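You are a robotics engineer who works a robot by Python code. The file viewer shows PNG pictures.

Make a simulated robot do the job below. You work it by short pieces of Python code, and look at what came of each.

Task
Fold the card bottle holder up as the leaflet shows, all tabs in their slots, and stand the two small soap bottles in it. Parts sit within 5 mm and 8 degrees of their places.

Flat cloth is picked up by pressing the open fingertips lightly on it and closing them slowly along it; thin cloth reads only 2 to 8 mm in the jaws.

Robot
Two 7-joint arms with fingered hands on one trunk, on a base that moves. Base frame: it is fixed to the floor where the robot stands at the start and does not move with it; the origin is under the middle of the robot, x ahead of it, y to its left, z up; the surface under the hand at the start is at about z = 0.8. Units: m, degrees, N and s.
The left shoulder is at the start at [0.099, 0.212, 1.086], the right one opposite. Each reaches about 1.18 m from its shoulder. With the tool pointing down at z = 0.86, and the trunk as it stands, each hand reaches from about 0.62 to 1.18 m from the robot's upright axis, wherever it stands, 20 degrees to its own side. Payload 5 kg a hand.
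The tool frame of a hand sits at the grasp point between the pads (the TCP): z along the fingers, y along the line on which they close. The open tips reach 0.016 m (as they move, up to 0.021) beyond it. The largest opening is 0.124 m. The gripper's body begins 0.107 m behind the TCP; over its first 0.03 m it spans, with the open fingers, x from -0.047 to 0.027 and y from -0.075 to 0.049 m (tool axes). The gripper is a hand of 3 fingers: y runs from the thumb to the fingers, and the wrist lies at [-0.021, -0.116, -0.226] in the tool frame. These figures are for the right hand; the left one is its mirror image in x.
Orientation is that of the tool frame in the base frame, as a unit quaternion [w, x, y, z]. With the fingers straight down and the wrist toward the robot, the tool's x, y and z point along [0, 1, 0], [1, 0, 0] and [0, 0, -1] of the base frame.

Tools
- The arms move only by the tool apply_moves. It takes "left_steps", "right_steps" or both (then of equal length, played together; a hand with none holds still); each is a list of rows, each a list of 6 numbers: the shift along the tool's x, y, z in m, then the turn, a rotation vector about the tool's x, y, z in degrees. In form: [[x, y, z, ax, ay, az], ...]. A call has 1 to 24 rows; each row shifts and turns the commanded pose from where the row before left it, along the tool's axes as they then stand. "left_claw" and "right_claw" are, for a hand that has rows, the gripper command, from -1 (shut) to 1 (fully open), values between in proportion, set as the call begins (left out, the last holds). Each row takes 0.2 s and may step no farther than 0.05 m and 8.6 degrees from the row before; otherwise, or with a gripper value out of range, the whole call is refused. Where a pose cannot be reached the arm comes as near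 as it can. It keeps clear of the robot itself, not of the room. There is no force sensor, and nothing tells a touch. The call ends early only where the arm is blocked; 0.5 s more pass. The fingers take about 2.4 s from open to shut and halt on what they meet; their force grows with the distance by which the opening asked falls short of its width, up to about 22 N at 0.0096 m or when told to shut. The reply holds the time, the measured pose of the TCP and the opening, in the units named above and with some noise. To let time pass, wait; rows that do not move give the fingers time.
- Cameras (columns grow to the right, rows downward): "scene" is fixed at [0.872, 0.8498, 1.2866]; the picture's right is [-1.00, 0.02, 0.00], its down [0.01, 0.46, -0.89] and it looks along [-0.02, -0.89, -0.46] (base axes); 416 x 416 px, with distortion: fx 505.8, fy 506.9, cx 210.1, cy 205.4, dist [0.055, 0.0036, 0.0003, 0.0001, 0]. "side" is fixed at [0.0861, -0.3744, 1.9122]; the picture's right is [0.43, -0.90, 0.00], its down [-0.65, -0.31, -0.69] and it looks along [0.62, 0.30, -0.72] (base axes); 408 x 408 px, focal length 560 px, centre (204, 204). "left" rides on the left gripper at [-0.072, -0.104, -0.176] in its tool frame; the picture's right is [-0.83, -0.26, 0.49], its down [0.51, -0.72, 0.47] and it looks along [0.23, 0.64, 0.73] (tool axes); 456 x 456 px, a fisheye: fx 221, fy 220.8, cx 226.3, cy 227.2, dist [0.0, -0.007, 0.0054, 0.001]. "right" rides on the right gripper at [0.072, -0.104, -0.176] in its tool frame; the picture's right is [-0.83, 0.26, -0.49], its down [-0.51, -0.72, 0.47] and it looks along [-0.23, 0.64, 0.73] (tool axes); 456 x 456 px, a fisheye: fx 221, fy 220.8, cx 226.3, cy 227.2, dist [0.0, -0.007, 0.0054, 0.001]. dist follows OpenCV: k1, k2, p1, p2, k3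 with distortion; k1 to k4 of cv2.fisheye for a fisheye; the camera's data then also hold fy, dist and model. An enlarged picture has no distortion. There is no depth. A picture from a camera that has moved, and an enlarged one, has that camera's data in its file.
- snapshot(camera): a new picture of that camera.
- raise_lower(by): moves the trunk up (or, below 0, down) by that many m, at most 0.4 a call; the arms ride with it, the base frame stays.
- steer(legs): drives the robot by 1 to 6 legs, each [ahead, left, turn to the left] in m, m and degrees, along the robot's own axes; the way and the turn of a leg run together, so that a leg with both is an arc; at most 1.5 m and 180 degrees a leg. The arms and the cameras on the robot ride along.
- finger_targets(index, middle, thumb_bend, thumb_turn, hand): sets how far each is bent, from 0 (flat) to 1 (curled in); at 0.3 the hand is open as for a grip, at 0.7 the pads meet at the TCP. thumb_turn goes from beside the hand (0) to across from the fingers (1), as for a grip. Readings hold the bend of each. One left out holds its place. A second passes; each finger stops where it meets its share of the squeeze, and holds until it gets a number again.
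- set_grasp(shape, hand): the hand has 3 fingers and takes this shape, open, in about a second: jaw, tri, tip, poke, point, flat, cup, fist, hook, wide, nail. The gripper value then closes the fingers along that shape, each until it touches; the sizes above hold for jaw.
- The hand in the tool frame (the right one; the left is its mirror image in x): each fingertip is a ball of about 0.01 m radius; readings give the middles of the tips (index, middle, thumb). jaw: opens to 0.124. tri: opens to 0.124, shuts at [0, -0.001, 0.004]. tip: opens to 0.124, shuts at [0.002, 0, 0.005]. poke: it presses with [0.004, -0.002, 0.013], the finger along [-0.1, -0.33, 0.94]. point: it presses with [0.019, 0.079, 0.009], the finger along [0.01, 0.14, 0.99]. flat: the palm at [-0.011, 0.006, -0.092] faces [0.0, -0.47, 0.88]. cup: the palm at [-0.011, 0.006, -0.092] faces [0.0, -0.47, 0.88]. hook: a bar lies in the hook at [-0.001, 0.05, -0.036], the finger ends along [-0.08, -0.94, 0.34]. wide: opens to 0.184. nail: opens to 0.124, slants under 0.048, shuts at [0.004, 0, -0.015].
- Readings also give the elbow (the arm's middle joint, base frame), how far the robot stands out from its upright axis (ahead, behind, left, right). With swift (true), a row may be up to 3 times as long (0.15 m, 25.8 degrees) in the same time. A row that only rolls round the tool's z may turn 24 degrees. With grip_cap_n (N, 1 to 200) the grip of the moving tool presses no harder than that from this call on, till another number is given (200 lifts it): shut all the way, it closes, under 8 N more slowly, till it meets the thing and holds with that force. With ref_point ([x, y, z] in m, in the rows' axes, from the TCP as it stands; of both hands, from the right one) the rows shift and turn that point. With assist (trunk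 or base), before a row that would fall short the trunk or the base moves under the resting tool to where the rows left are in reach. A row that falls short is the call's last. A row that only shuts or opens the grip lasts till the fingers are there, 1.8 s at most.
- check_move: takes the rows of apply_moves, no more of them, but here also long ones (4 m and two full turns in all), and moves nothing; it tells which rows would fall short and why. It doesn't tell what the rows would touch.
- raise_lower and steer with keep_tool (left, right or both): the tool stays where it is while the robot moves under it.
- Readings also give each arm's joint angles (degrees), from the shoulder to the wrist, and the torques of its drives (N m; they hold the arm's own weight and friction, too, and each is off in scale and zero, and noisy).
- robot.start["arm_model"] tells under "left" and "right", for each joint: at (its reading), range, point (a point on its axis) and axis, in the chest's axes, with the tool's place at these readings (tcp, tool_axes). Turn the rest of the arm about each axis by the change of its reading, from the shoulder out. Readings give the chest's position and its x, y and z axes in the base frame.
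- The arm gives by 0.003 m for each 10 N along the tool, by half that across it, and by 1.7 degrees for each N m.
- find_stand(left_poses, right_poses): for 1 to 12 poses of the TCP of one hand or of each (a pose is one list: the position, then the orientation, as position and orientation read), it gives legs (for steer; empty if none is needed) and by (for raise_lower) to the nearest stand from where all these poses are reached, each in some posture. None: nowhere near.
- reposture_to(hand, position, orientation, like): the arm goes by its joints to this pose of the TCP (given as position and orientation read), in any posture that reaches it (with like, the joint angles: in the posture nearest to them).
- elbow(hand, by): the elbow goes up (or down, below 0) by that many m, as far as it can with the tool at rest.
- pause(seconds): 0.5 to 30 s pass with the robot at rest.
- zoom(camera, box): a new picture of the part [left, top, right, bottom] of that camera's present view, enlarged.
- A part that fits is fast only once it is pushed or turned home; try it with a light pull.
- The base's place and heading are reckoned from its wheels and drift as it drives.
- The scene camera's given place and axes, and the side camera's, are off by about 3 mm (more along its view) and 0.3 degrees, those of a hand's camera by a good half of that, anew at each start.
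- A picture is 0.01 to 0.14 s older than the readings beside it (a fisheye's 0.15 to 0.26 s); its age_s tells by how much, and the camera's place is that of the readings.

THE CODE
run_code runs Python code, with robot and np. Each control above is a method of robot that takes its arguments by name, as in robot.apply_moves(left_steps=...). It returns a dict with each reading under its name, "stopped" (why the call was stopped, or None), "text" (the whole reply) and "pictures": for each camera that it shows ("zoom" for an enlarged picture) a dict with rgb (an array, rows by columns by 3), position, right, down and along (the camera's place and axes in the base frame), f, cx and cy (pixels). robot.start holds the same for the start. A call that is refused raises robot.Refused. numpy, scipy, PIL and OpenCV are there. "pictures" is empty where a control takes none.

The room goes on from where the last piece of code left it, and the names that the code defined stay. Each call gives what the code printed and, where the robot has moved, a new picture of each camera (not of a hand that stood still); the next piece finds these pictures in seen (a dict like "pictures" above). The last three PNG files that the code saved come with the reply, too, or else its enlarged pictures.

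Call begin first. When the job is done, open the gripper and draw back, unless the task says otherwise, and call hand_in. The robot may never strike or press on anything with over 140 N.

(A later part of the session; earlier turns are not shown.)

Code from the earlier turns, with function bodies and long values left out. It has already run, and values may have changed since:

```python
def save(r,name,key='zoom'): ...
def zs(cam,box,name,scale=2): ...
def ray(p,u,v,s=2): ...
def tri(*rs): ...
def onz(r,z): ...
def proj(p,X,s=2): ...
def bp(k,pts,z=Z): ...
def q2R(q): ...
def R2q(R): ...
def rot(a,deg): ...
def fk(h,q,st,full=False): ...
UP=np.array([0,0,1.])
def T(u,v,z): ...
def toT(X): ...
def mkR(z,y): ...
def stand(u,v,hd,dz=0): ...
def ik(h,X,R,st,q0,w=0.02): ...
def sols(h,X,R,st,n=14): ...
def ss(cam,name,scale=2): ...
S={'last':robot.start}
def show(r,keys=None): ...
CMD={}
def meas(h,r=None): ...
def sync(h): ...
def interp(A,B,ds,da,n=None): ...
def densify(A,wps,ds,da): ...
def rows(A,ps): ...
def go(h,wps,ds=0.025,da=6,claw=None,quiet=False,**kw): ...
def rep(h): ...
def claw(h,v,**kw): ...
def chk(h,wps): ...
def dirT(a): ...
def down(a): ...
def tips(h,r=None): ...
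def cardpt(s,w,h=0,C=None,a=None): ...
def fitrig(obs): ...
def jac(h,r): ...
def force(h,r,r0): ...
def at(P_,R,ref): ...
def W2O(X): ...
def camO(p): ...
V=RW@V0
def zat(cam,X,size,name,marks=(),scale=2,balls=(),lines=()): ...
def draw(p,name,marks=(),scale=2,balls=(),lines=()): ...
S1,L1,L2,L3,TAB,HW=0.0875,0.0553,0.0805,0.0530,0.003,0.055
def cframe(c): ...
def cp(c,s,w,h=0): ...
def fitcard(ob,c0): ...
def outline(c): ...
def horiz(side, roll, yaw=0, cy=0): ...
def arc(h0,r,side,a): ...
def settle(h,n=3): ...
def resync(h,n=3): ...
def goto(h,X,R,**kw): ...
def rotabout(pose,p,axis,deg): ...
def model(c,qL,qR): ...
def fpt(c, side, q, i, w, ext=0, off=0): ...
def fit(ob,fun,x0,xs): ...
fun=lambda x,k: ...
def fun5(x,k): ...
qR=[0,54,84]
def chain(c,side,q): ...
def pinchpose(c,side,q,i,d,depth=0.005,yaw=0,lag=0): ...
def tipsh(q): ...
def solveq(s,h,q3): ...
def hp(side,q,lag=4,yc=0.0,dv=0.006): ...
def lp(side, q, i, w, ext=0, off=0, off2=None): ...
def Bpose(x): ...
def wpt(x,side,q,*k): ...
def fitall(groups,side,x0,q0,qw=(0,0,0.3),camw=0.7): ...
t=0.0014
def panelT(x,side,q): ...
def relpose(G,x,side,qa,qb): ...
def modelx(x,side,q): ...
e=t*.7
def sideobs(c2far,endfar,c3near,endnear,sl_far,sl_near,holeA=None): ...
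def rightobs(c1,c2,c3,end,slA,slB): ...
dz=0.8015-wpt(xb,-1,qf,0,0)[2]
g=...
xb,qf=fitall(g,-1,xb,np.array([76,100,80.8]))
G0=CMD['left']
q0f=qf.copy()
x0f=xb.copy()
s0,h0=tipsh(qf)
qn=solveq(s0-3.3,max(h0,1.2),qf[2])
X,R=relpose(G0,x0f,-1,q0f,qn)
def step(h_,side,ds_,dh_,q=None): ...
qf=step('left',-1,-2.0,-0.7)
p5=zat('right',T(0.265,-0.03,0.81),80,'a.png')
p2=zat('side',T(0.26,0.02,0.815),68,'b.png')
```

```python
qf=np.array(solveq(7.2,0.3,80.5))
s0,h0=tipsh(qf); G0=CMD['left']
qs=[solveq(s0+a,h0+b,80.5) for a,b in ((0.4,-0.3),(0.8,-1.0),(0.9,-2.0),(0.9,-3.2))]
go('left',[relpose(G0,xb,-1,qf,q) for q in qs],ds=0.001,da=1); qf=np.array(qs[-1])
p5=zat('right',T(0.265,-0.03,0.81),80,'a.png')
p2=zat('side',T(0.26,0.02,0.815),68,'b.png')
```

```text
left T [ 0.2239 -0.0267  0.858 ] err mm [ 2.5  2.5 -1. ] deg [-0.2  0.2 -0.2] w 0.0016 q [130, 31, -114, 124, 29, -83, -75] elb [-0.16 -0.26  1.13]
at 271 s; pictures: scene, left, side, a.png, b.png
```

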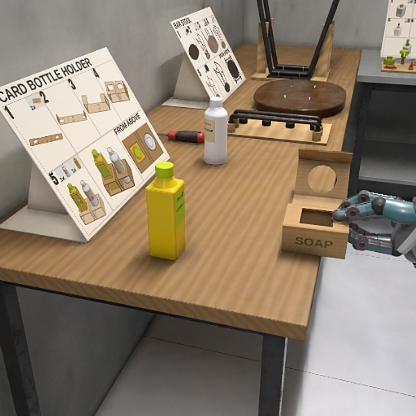

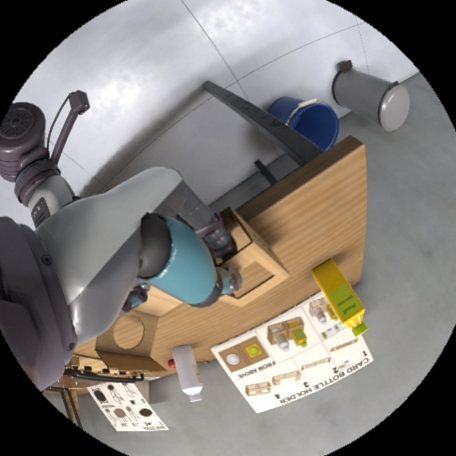

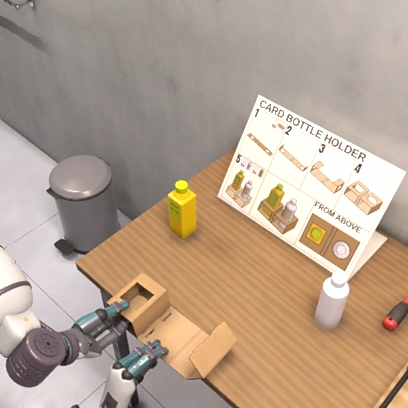

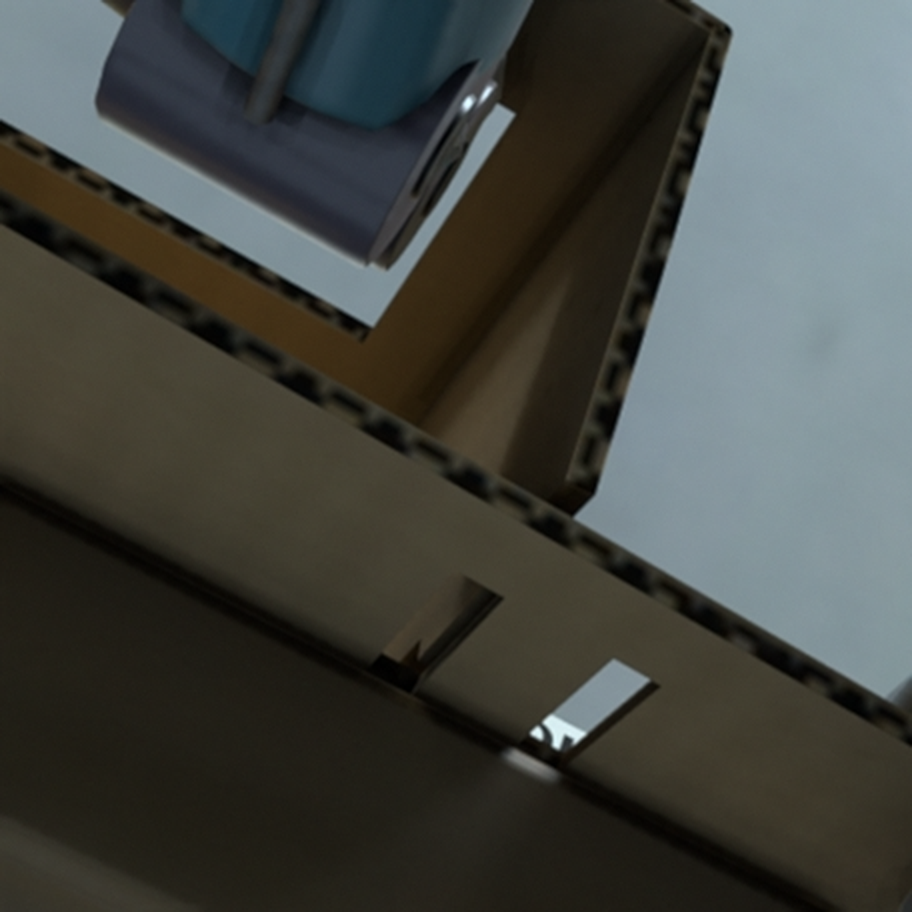

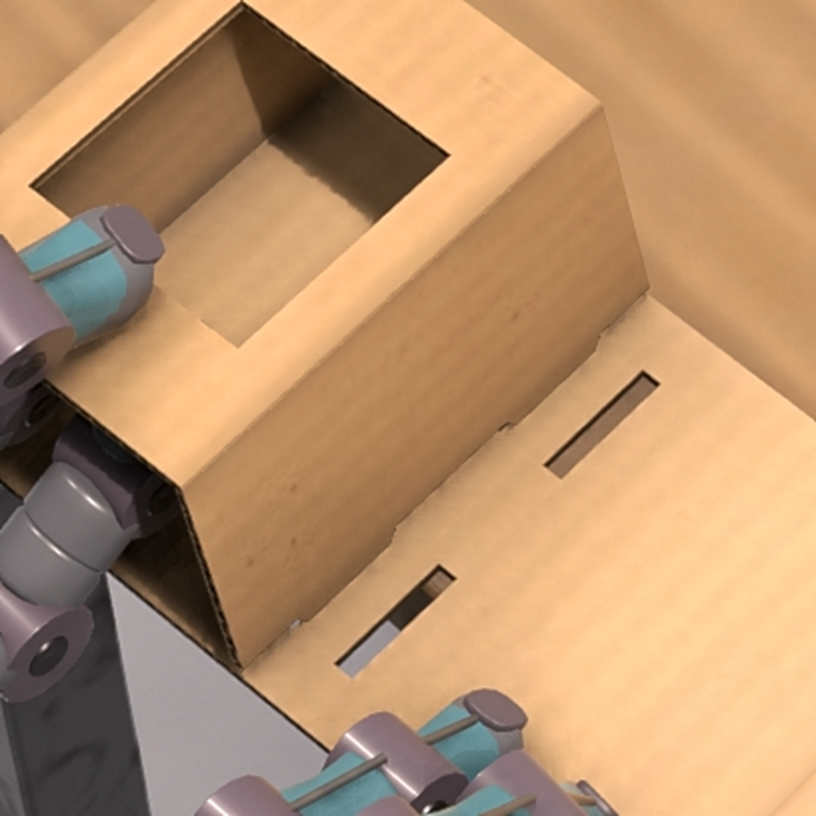

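```python
qf=step('left',-1,4.0,0.5); print(qf)
p5=zat('right',T(0.265,-0.03,0.81),80,'a.png')
p2=zat('side',T(0.26,0.02,0.815),68,'b.png')
```

```text
left T [ 0.2178 -0.0272  0.8584] err mm [ 1.5  2.3 -0.2] deg [-0.2  0.1 -0. ] w 0.0016 q [130, 32, -114, 124, 29, -82, -74] elb [-0.17 -0.26  1.13]
[ 75.0136 104.4034  80.5   ]
at 273 s; pictures: scene, left, side, a.png, b.png
```

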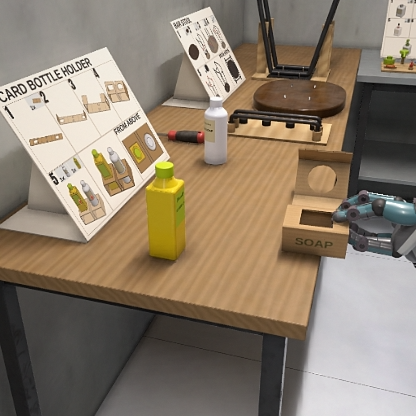

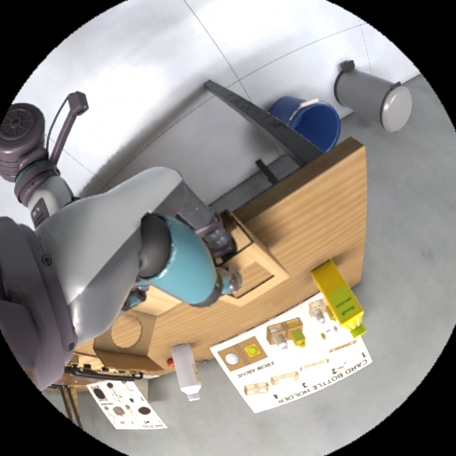

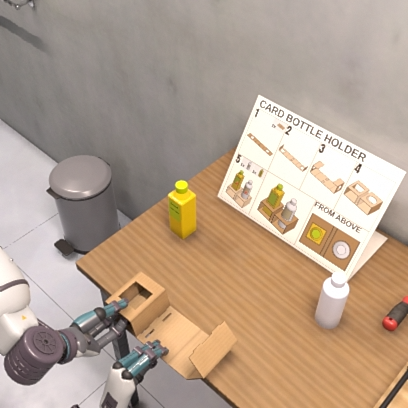

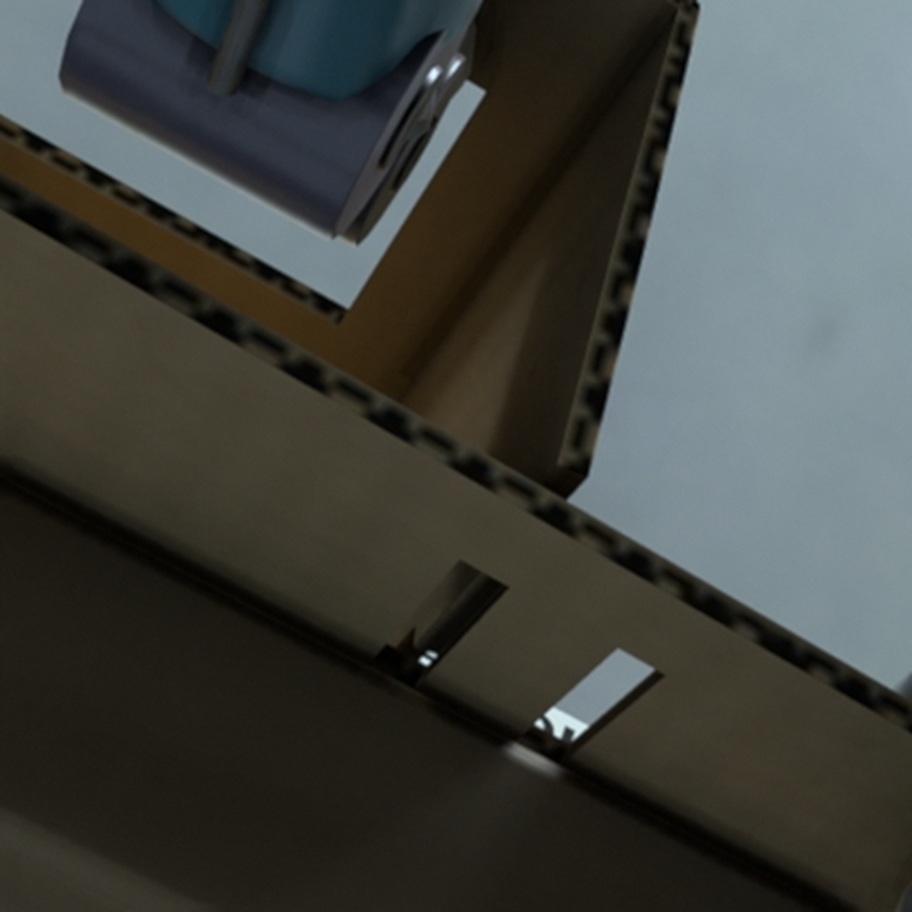

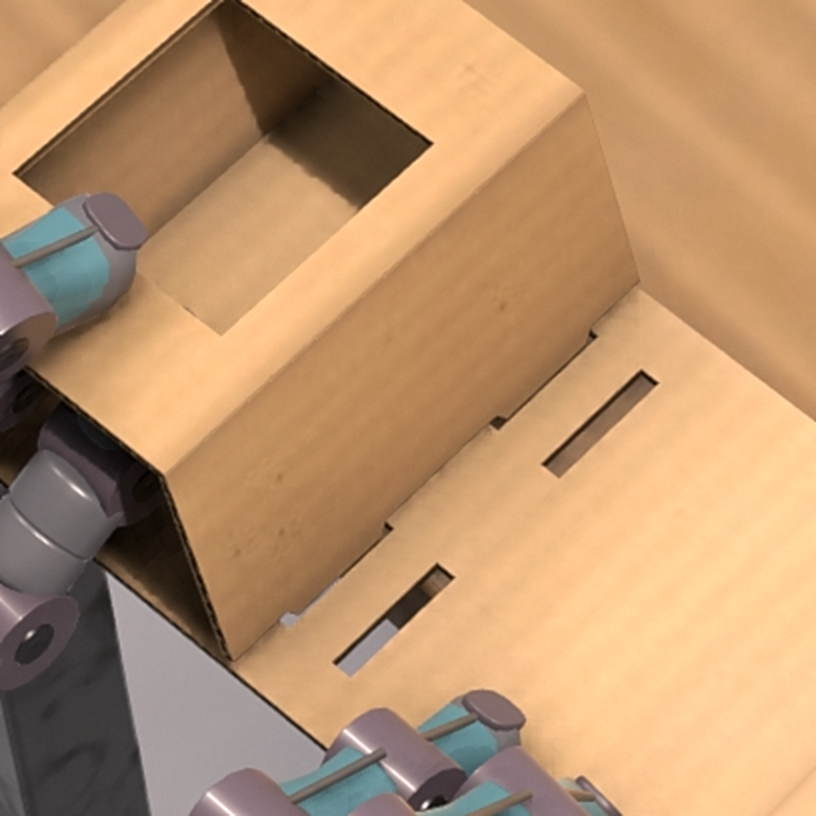

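```python
qf=np.array(solveq(8.5,-0.5,77))
qf=step('left',-1,0,-2.5); qf=step('left',-1,-1.5,-1.5); print(qf,S['last']['left_fingertips'])
p5=zat('right',T(0.265,-0.03,0.81),80,'a.png')
p2=zat('side',T(0.26,0.02,0.815),68,'b.png')
```

```text
left T [ 0.2199 -0.0284  0.8561] err mm [ 1.8  1.  -1.7] deg [-0.3  0.4 -0.2] w 0.0011 q [130, 31, -114, 124, 29, -83, -75] elb [-0.16 -0.26  1.13]
left T [ 0.2224 -0.0279  0.858 ] err mm [1.5 1.4 0.5] deg [-0.4  0.3 -0.4] w 0.001 q [131, 31, -114, 124, 30, -84, -76] elb [-0.16 -0.26  1.14]
[ 79.2496 102.4729  77.    ] [[-0.0104, 0.0091, 0.0044], [0.016, 0.0084, 0.0039], [-0.0016, -0.0075, 0.0026]]
at 275 s; pictures: scene, left, side, a.png, b.png
```

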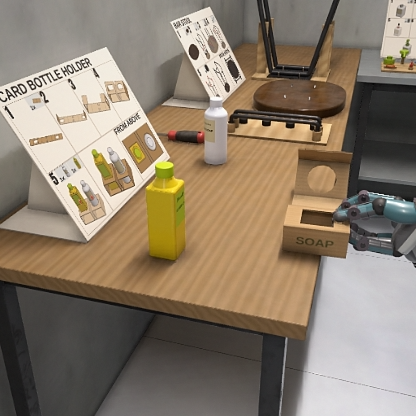

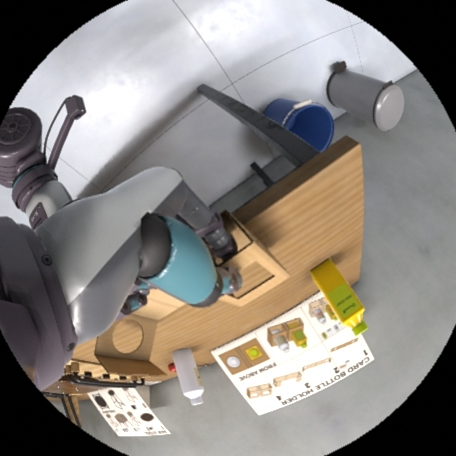

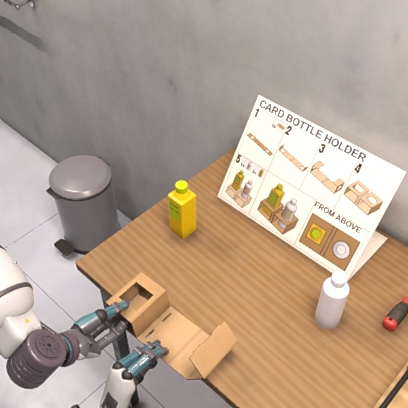

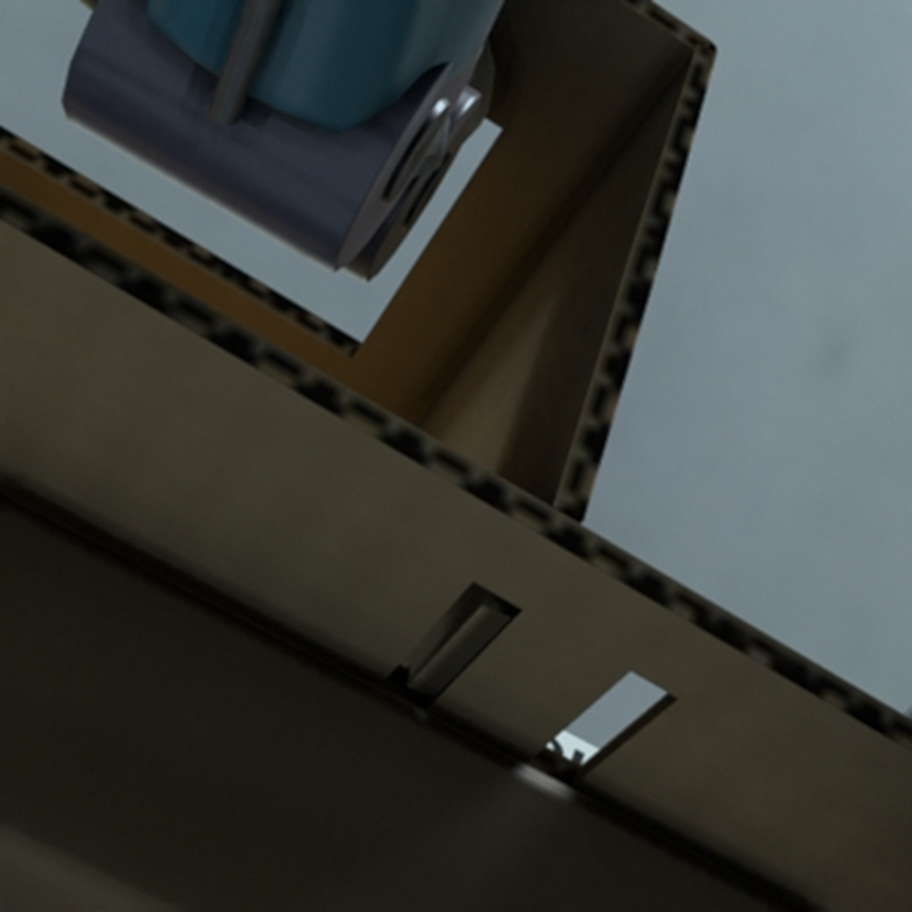

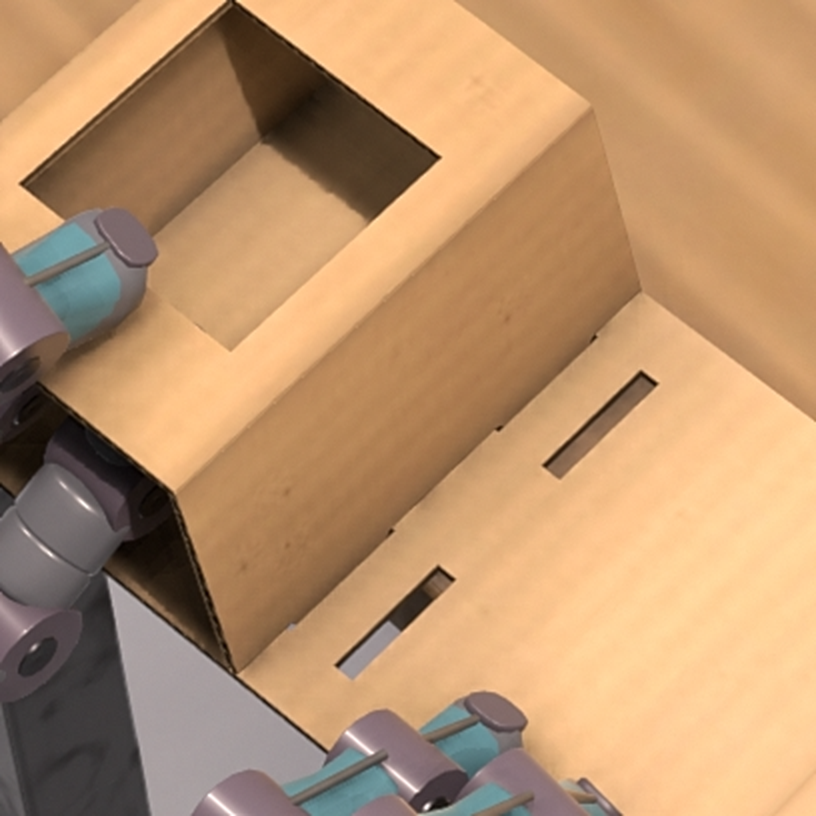

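```python
G0=CMD['left']; tot=qf[0]+qf[1]
qs=[[a,tot-a,a] for a in (81,83,85,87,89,91)]
go('left',[relpose(G0,xb,-1,qf,q) for q in qs],ds=0.002,da=1); qf=np.array(qs[-1]); print(S['last']['left_fingertips']); rep('right')
p5=zat('right',T(0.235,-0.035,0.825),130,'a.png')
p2=zat('side',T(0.26,0.02,0.815),68,'b.png')
```

```text
left T [ 0.23   -0.0263  0.859 ] err mm [-2.2  2.5  0.7] deg [-0.3 -0.1 -0.1] w 0.0016 q [130, 30, -114, 123, 30, -85, -76] elb [-0.15 -0.25  1.13]
[[-0.0104, 0.0091, 0.0044], [0.016, 0.0084, 0.0039], [-0.0039, -0.0082, 0.0034]]
right T [ 0.3289 -0.0284  0.8054] err mm [3.3 0.5 0.7] deg [-0.1 -0.2  0.2] w 0.0001 q [32, 0, -16, 106, 27, 25, -34] elb [ 0.47 -0.68  0.63]
at 277 s; pictures: scene, right, left, side, a.png, b.png
```

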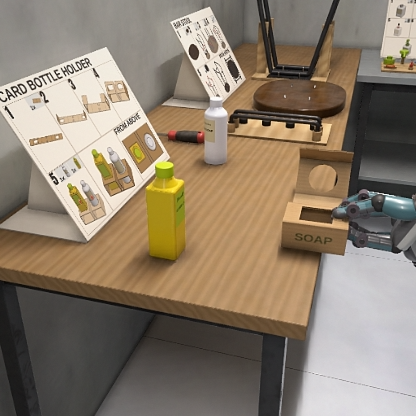

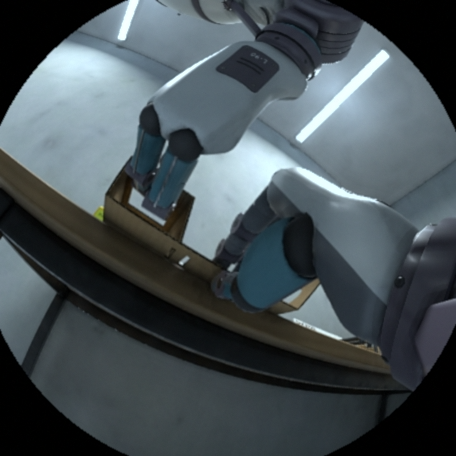

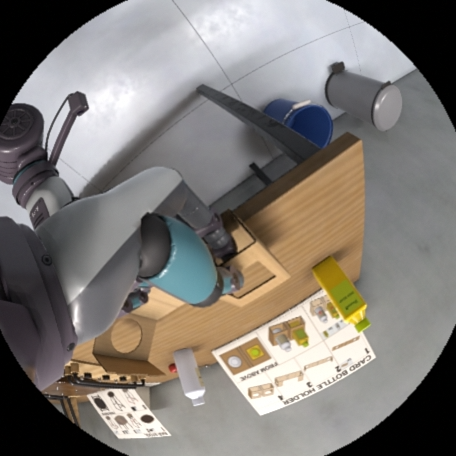

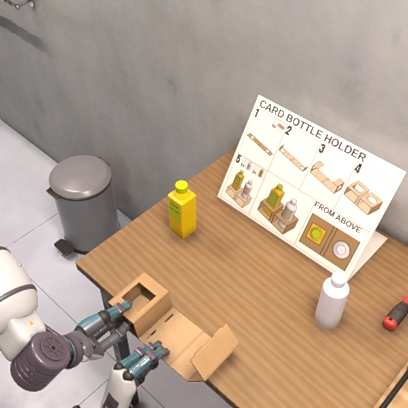

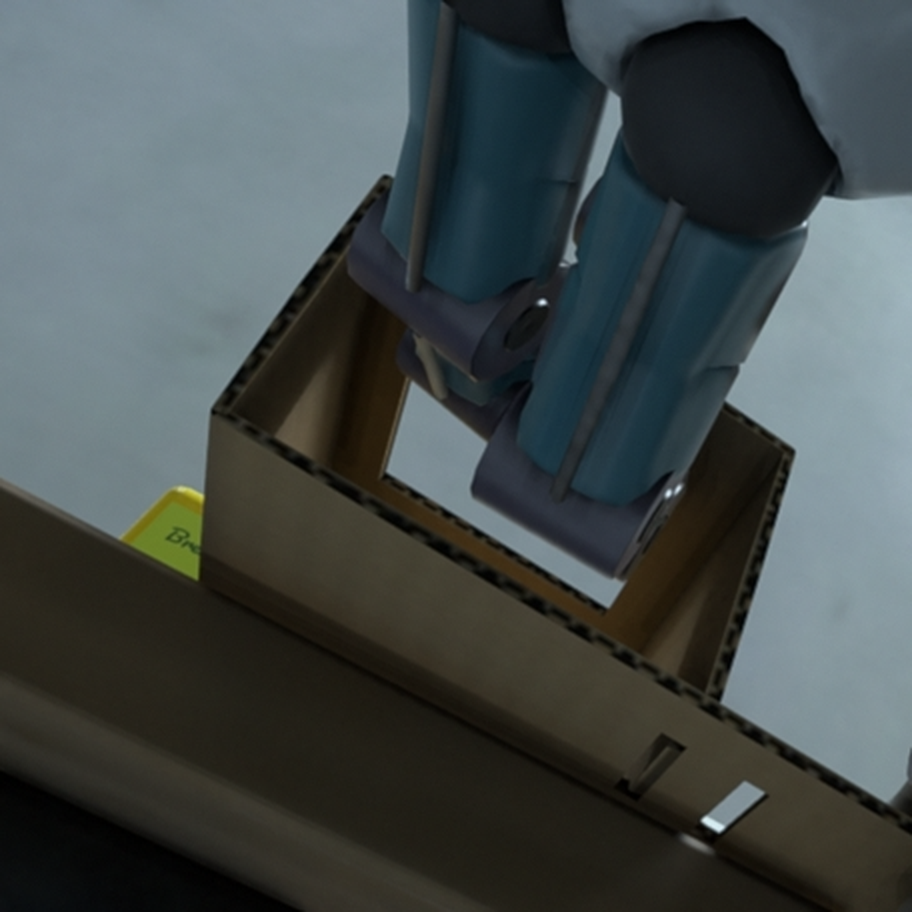

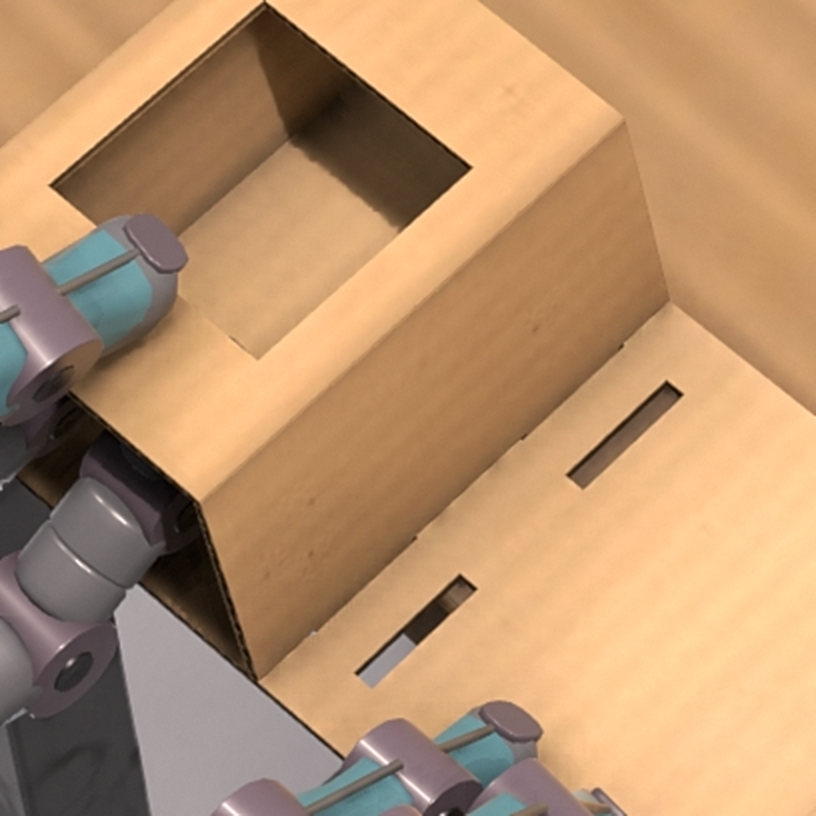

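```python
g=[(p5,rightobs((212,411),(385,176),(795,452),(720,701),(686,746),(768,794))),(p2,sideobs((626,120),(669,300),(202,503),(260,681),(684,393),(371,688),(473,167)))]
xb,qn=fitall(g,-1,xb,np.array([85,95,85]),qw=(0,0,0))
```

```text
base [0.2802 0.0194 0.8041] [2.2 0.  1.5] q [ 80.6 100.3  79.1] tip [ 6.9 -3.4] camoff [-0.1 -0.4 -0.2  0.1  0.4  0.2]
res [0.4 0.4 0.3 0.2 0.1 0.1 0.3 0.2 0.3 0.3 0.2 0.3 0.1]
at 277 s; pictures: none, as the robot has not moved
```

```python
def avg(n=3):
    rs=[robot.pause(seconds=0.5) for i in range(n)]; r=dict(rs[-1]); S['last']=rs[-1]
    for k in('left_joint torques','right_joint torques','left_position','right_position'): r[k]=np.mean([x[k] for x in rs],0)
    return r
rA=avg(); rep('left'); rep('right')
p2=zat('side',T(0.26,0.02,0.815),68,'a.png')
Gpush=CMD['left']
go('left',[G0],ds=0.002); rB=avg(); rep('left'); rep('right')
print('F left',force('left',rA,rB),'F right',force('right',rA,rB))
p2=zat('side',T(0.26,0.02,0.815),68,'b.png')
p5=zat('right',T(0.235,-0.035,0.825),130,'c.png')
```

```text
left T [ 0.2315 -0.0259  0.8597] err mm [-0.6  2.9  1.4] deg [-0.3  0.  -0.2] w 0.0019 q [130, 29, -114, 123, 30, -84, -76] elb [-0.15 -0.25  1.13]
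right T [ 0.3271 -0.0296  0.8037] err mm [ 1.5 -0.7 -1. ] deg [-0.   0.1  0.1] w 0.0001 q [32, 0, -16, 106, 27, 25, -34] elb [ 0.47 -0.68  0.63]
left T [ 0.2231 -0.0278  0.8575] err mm [ 2.2  1.4 -0. ] deg [-0.4  0.3 -0.2] w 0.0 q [130, 30, -114, 124, 30, -84, -76] elb [-0.16 -0.26  1.13]
left T [ 0.2216 -0.0279  0.8569] err mm [ 0.8  1.3 -0.6] deg [-0.4  0.   0.1] w 0.0008 q [130, 31, -114, 124, 30, -84, -76] elb [-0.16 -0.26  1.13]
right T [ 0.3266 -0.0299  0.8053] err mm [ 1.  -1.   0.6] deg [-0.1  0.1  0.2] w 0.0001 q [32, 0, -16, 106, 27, 25, -34] elb [ 0.46 -0.68  0.63]
F left [-7.9 -1.9  2.8] F right [ 6.5 -1.  -0.8]
at 281 s; pictures: scene, right, left, side, a.png, b.png, c.png
```

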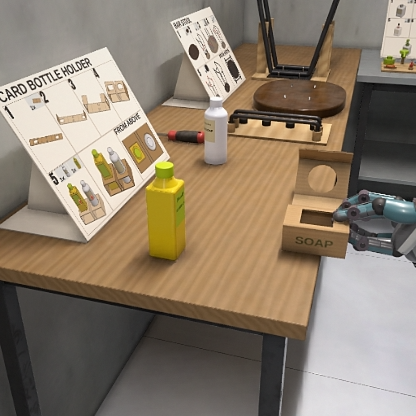

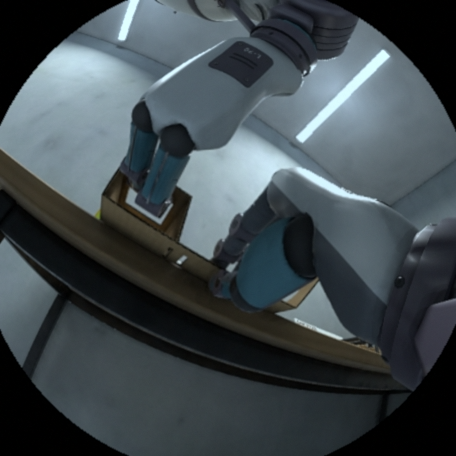

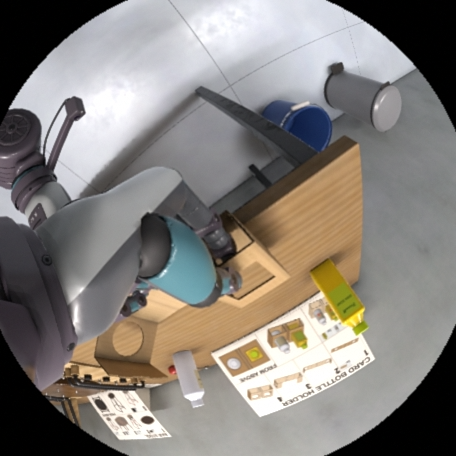

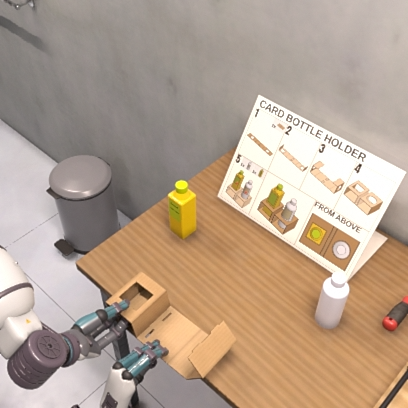

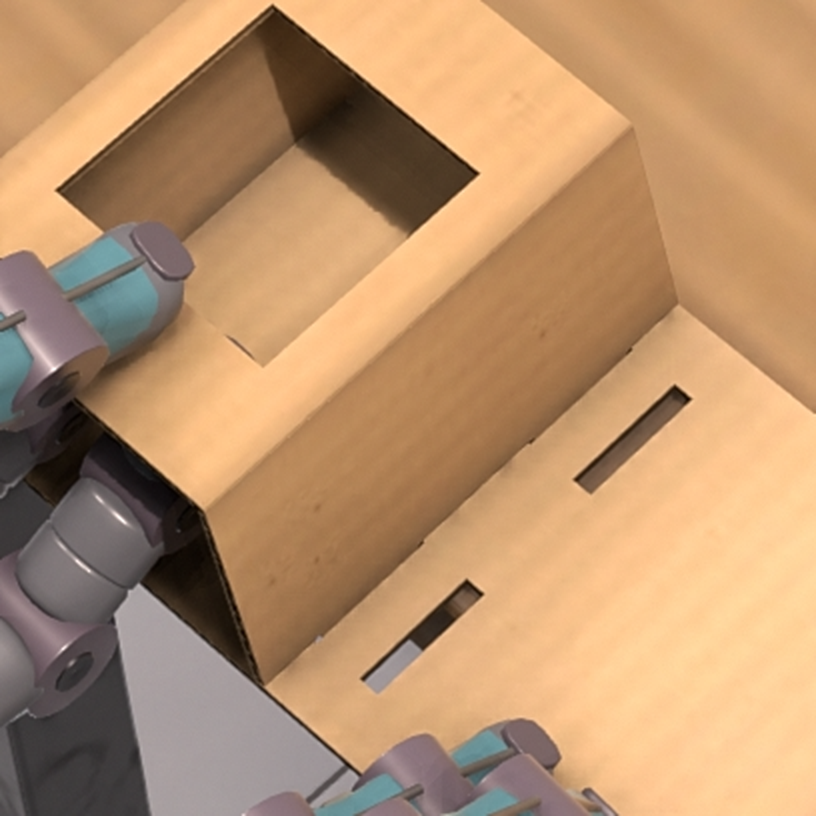

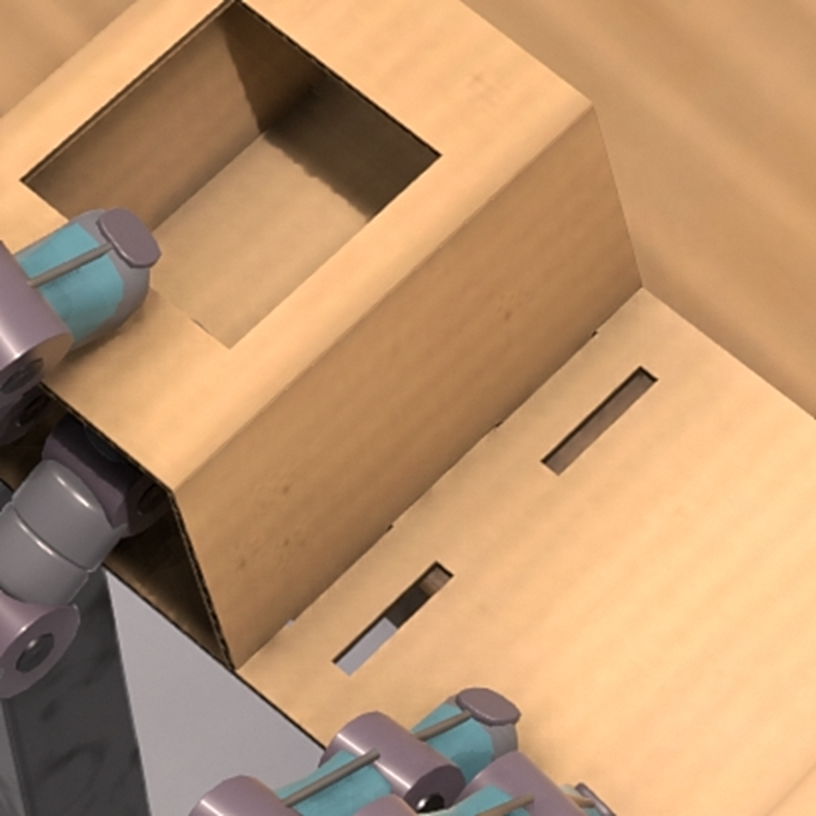

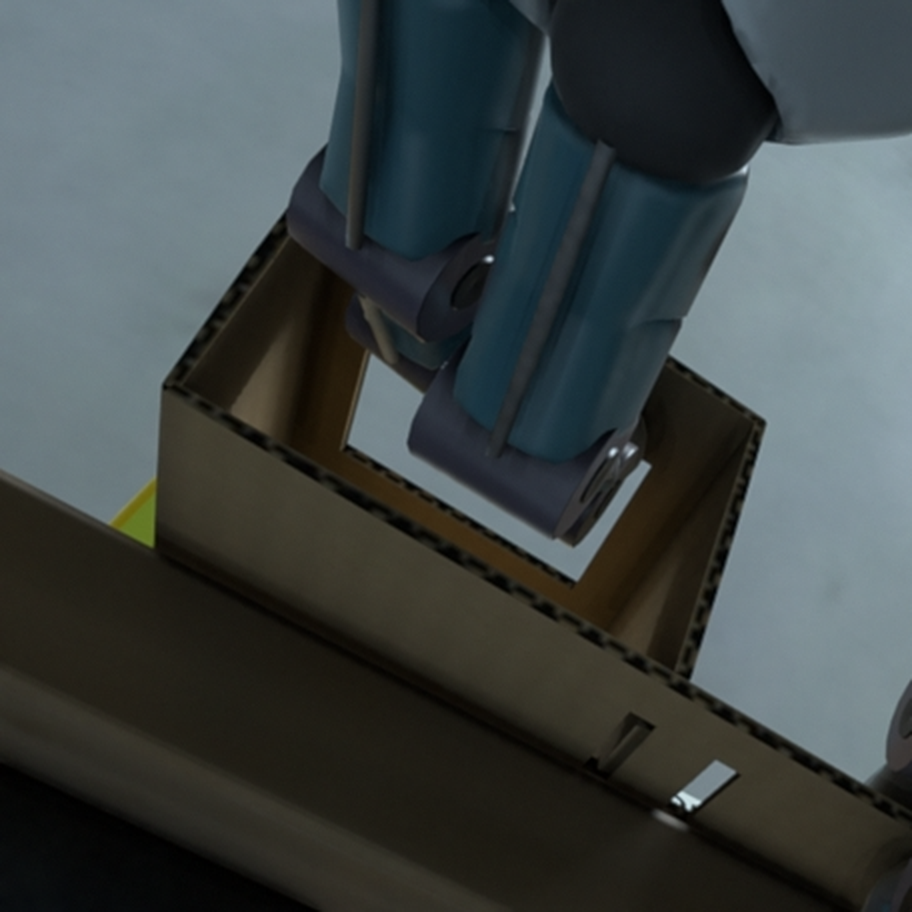

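```python
qf=np.array([80,101,79.]); xb=np.array([0.2725,0.0185,0.803,2.3,0,0.8]); G0=CMD['left']
qs=[solveq(8,h,79) for h in (-1,2,5,8,11)]
go('left',[relpose(G0,xb,-1,qf,q) for q in qs],ds=0.002,da=1.5); rA=avg(2); print('F left',force('left',rA,rB),'F right',force('right',rA,rB)); print(S['last']['left_fingertips'])
p2=zat('side',T(0.26,0.02,0.815),68,'b.png')
p5=zat('right',T(0.235,-0.035,0.825),130,'c.png')
```

```text
left T [ 0.213  -0.0287  0.8621] err mm [ 1.9  1.  -0.9] deg [-0.6  0.1  0. ] w 0.0011 q [129, 36, -112, 126, 27, -78, -71] elb [-0.19 -0.28  1.12]
F left [ 1.7  0.3 -1. ] F right [-2.5  0.8  0.7]
[[-0.0072, 0.0091, 0.0042], [0.0145, 0.0089, 0.0042], [0.0004, -0.0072, 0.003]]
at 285 s; pictures: scene, left, side, b.png, c.png
```

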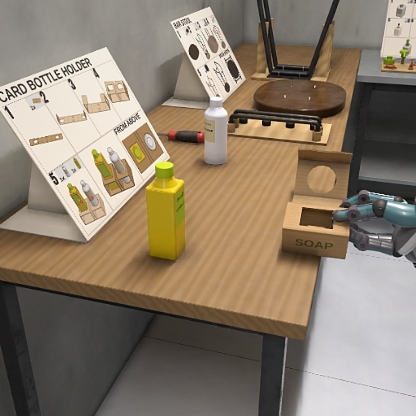

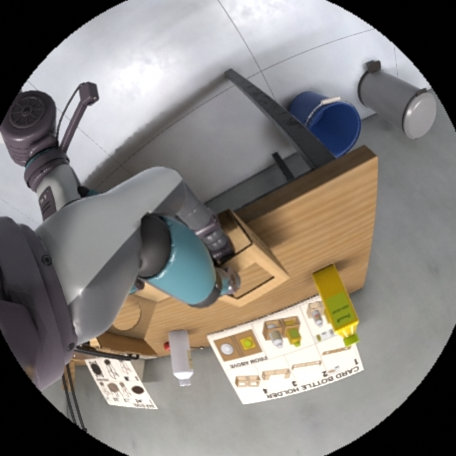

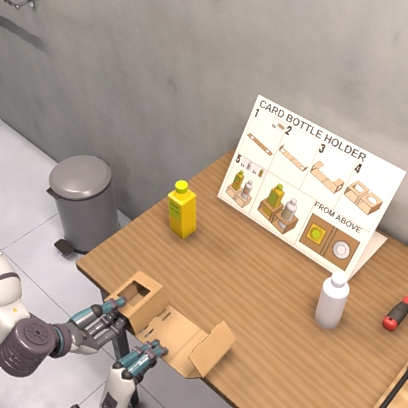

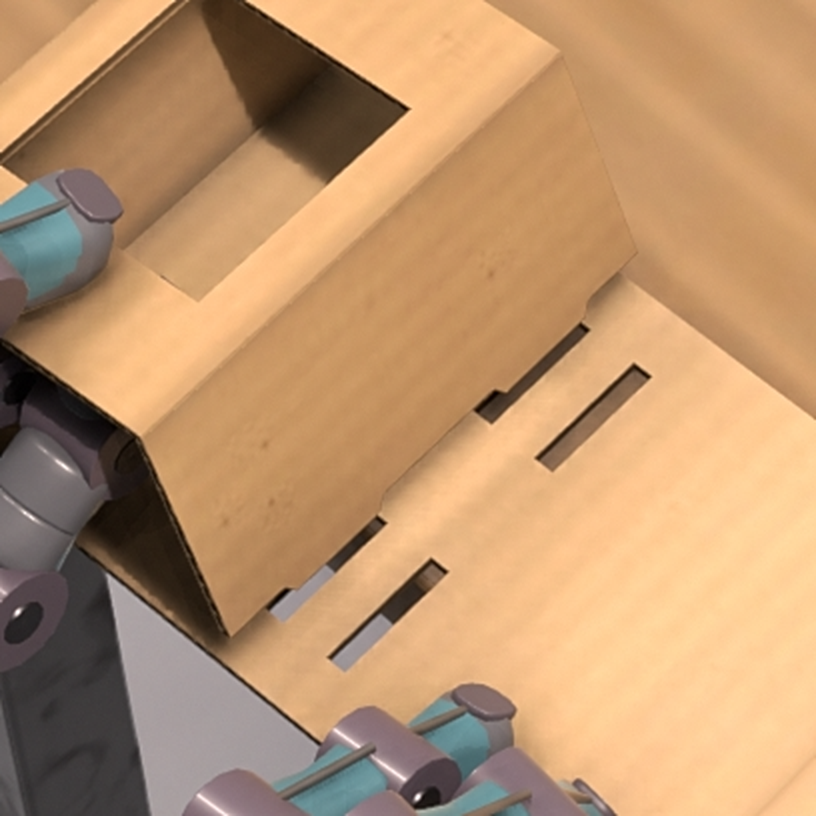

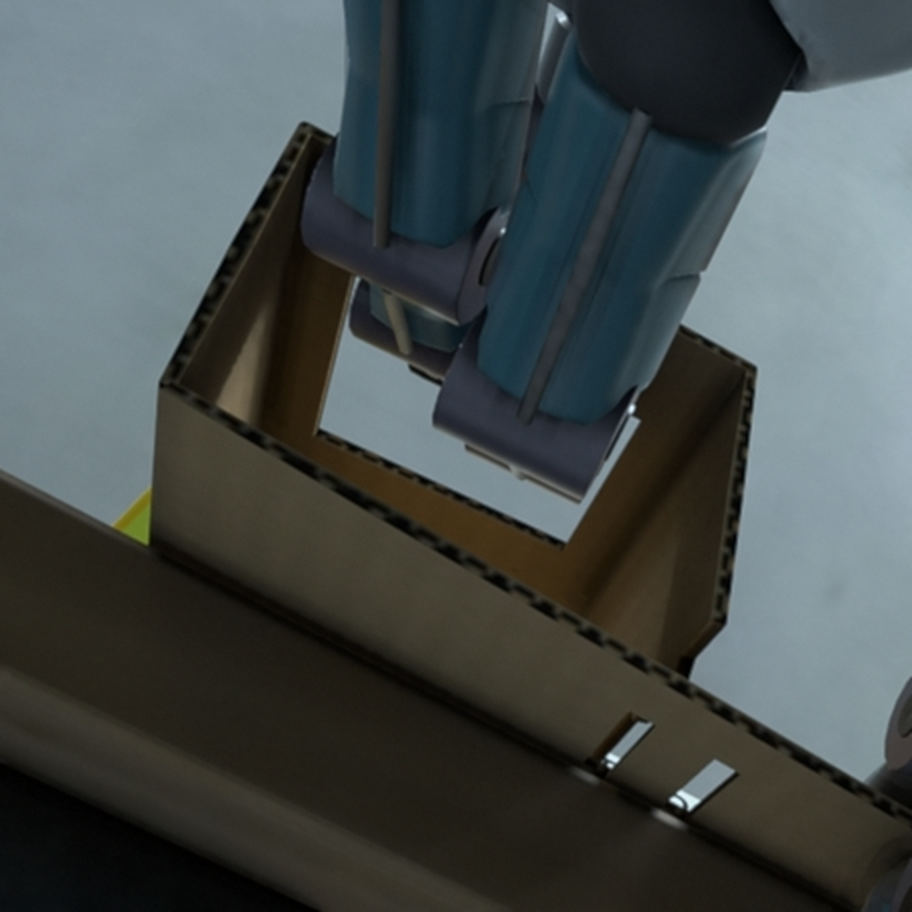

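```python
qa=np.array(qs[-1]); Ga=CMD['left']; qrest=np.array([43,66,80.])
go('left',[relpose(Ga,xb,-1,qa,qa+(qrest-qa)*k/14) for k in range(1,15)],ds=0.01,da=5)
claw('left',-0.45)
X,R=CMD['left']; go('left',[(X-V*0.045,R)],ds=0.01)
claw('right',-0.45)
X,R=CMD['right']; go('right',[(X-V*0.045,R)],ds=0.01)
card=np.array([0.274,0.0185,2.0])
p1=zat('scene',T(0.22,0.0,0.85),160,'a.png',lines=model(card,qrest,qR))
p2=zat('side',T(0.27,0.02,0.83),150,'b.png',lines=model(card,qrest,qR))
p5=zat('right',T(0.2,-0.035,0.85),150,'c.png',lines=model(card,qrest,qR))
```

```text
left T [ 0.1611 -0.0298  0.8826] err mm [-0.2  1.9 -0.5] deg [-0.5 -0.3 -0. ] w 0.0006 q [104, 59, -90, 129, -7, -38, -26] elb [-0.33 -0.43  1.01]
left w 0.0349 [0.59, 0.59, 0.58, 1.0] [[-0.0089, 0.0271, 0.005], [0.0148, 0.0265, 0.005], [0.001, -0.028, 0.0028]] None
left T [ 0.1623 -0.0765  0.8859] err mm [1.  0.2 2.8] deg [-0.4 -0.1  0.1] w 0.0346 q [103, 62, -90, 136, -9, -42, -26] elb [-0.35 -0.44  1.01]
right w 0.0329 [0.59, 0.59, 0.59, 1.0] [[0.008, 0.0278, 0.0054], [-0.0148, 0.0264, 0.005], [-0.0002, -0.027, 0.0039]] None
right T [ 0.3273 -0.0741  0.8036] err mm [ 1.7 -0.2 -1.1] deg [0.2 0.3 0. ] w 0.0334 q [27, 0, -16, 111, 26, 25, -35] elb [ 0.47 -0.73  0.63]
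at 294 s; pictures: scene, right, left, side, a.png, b.png, c.png
```

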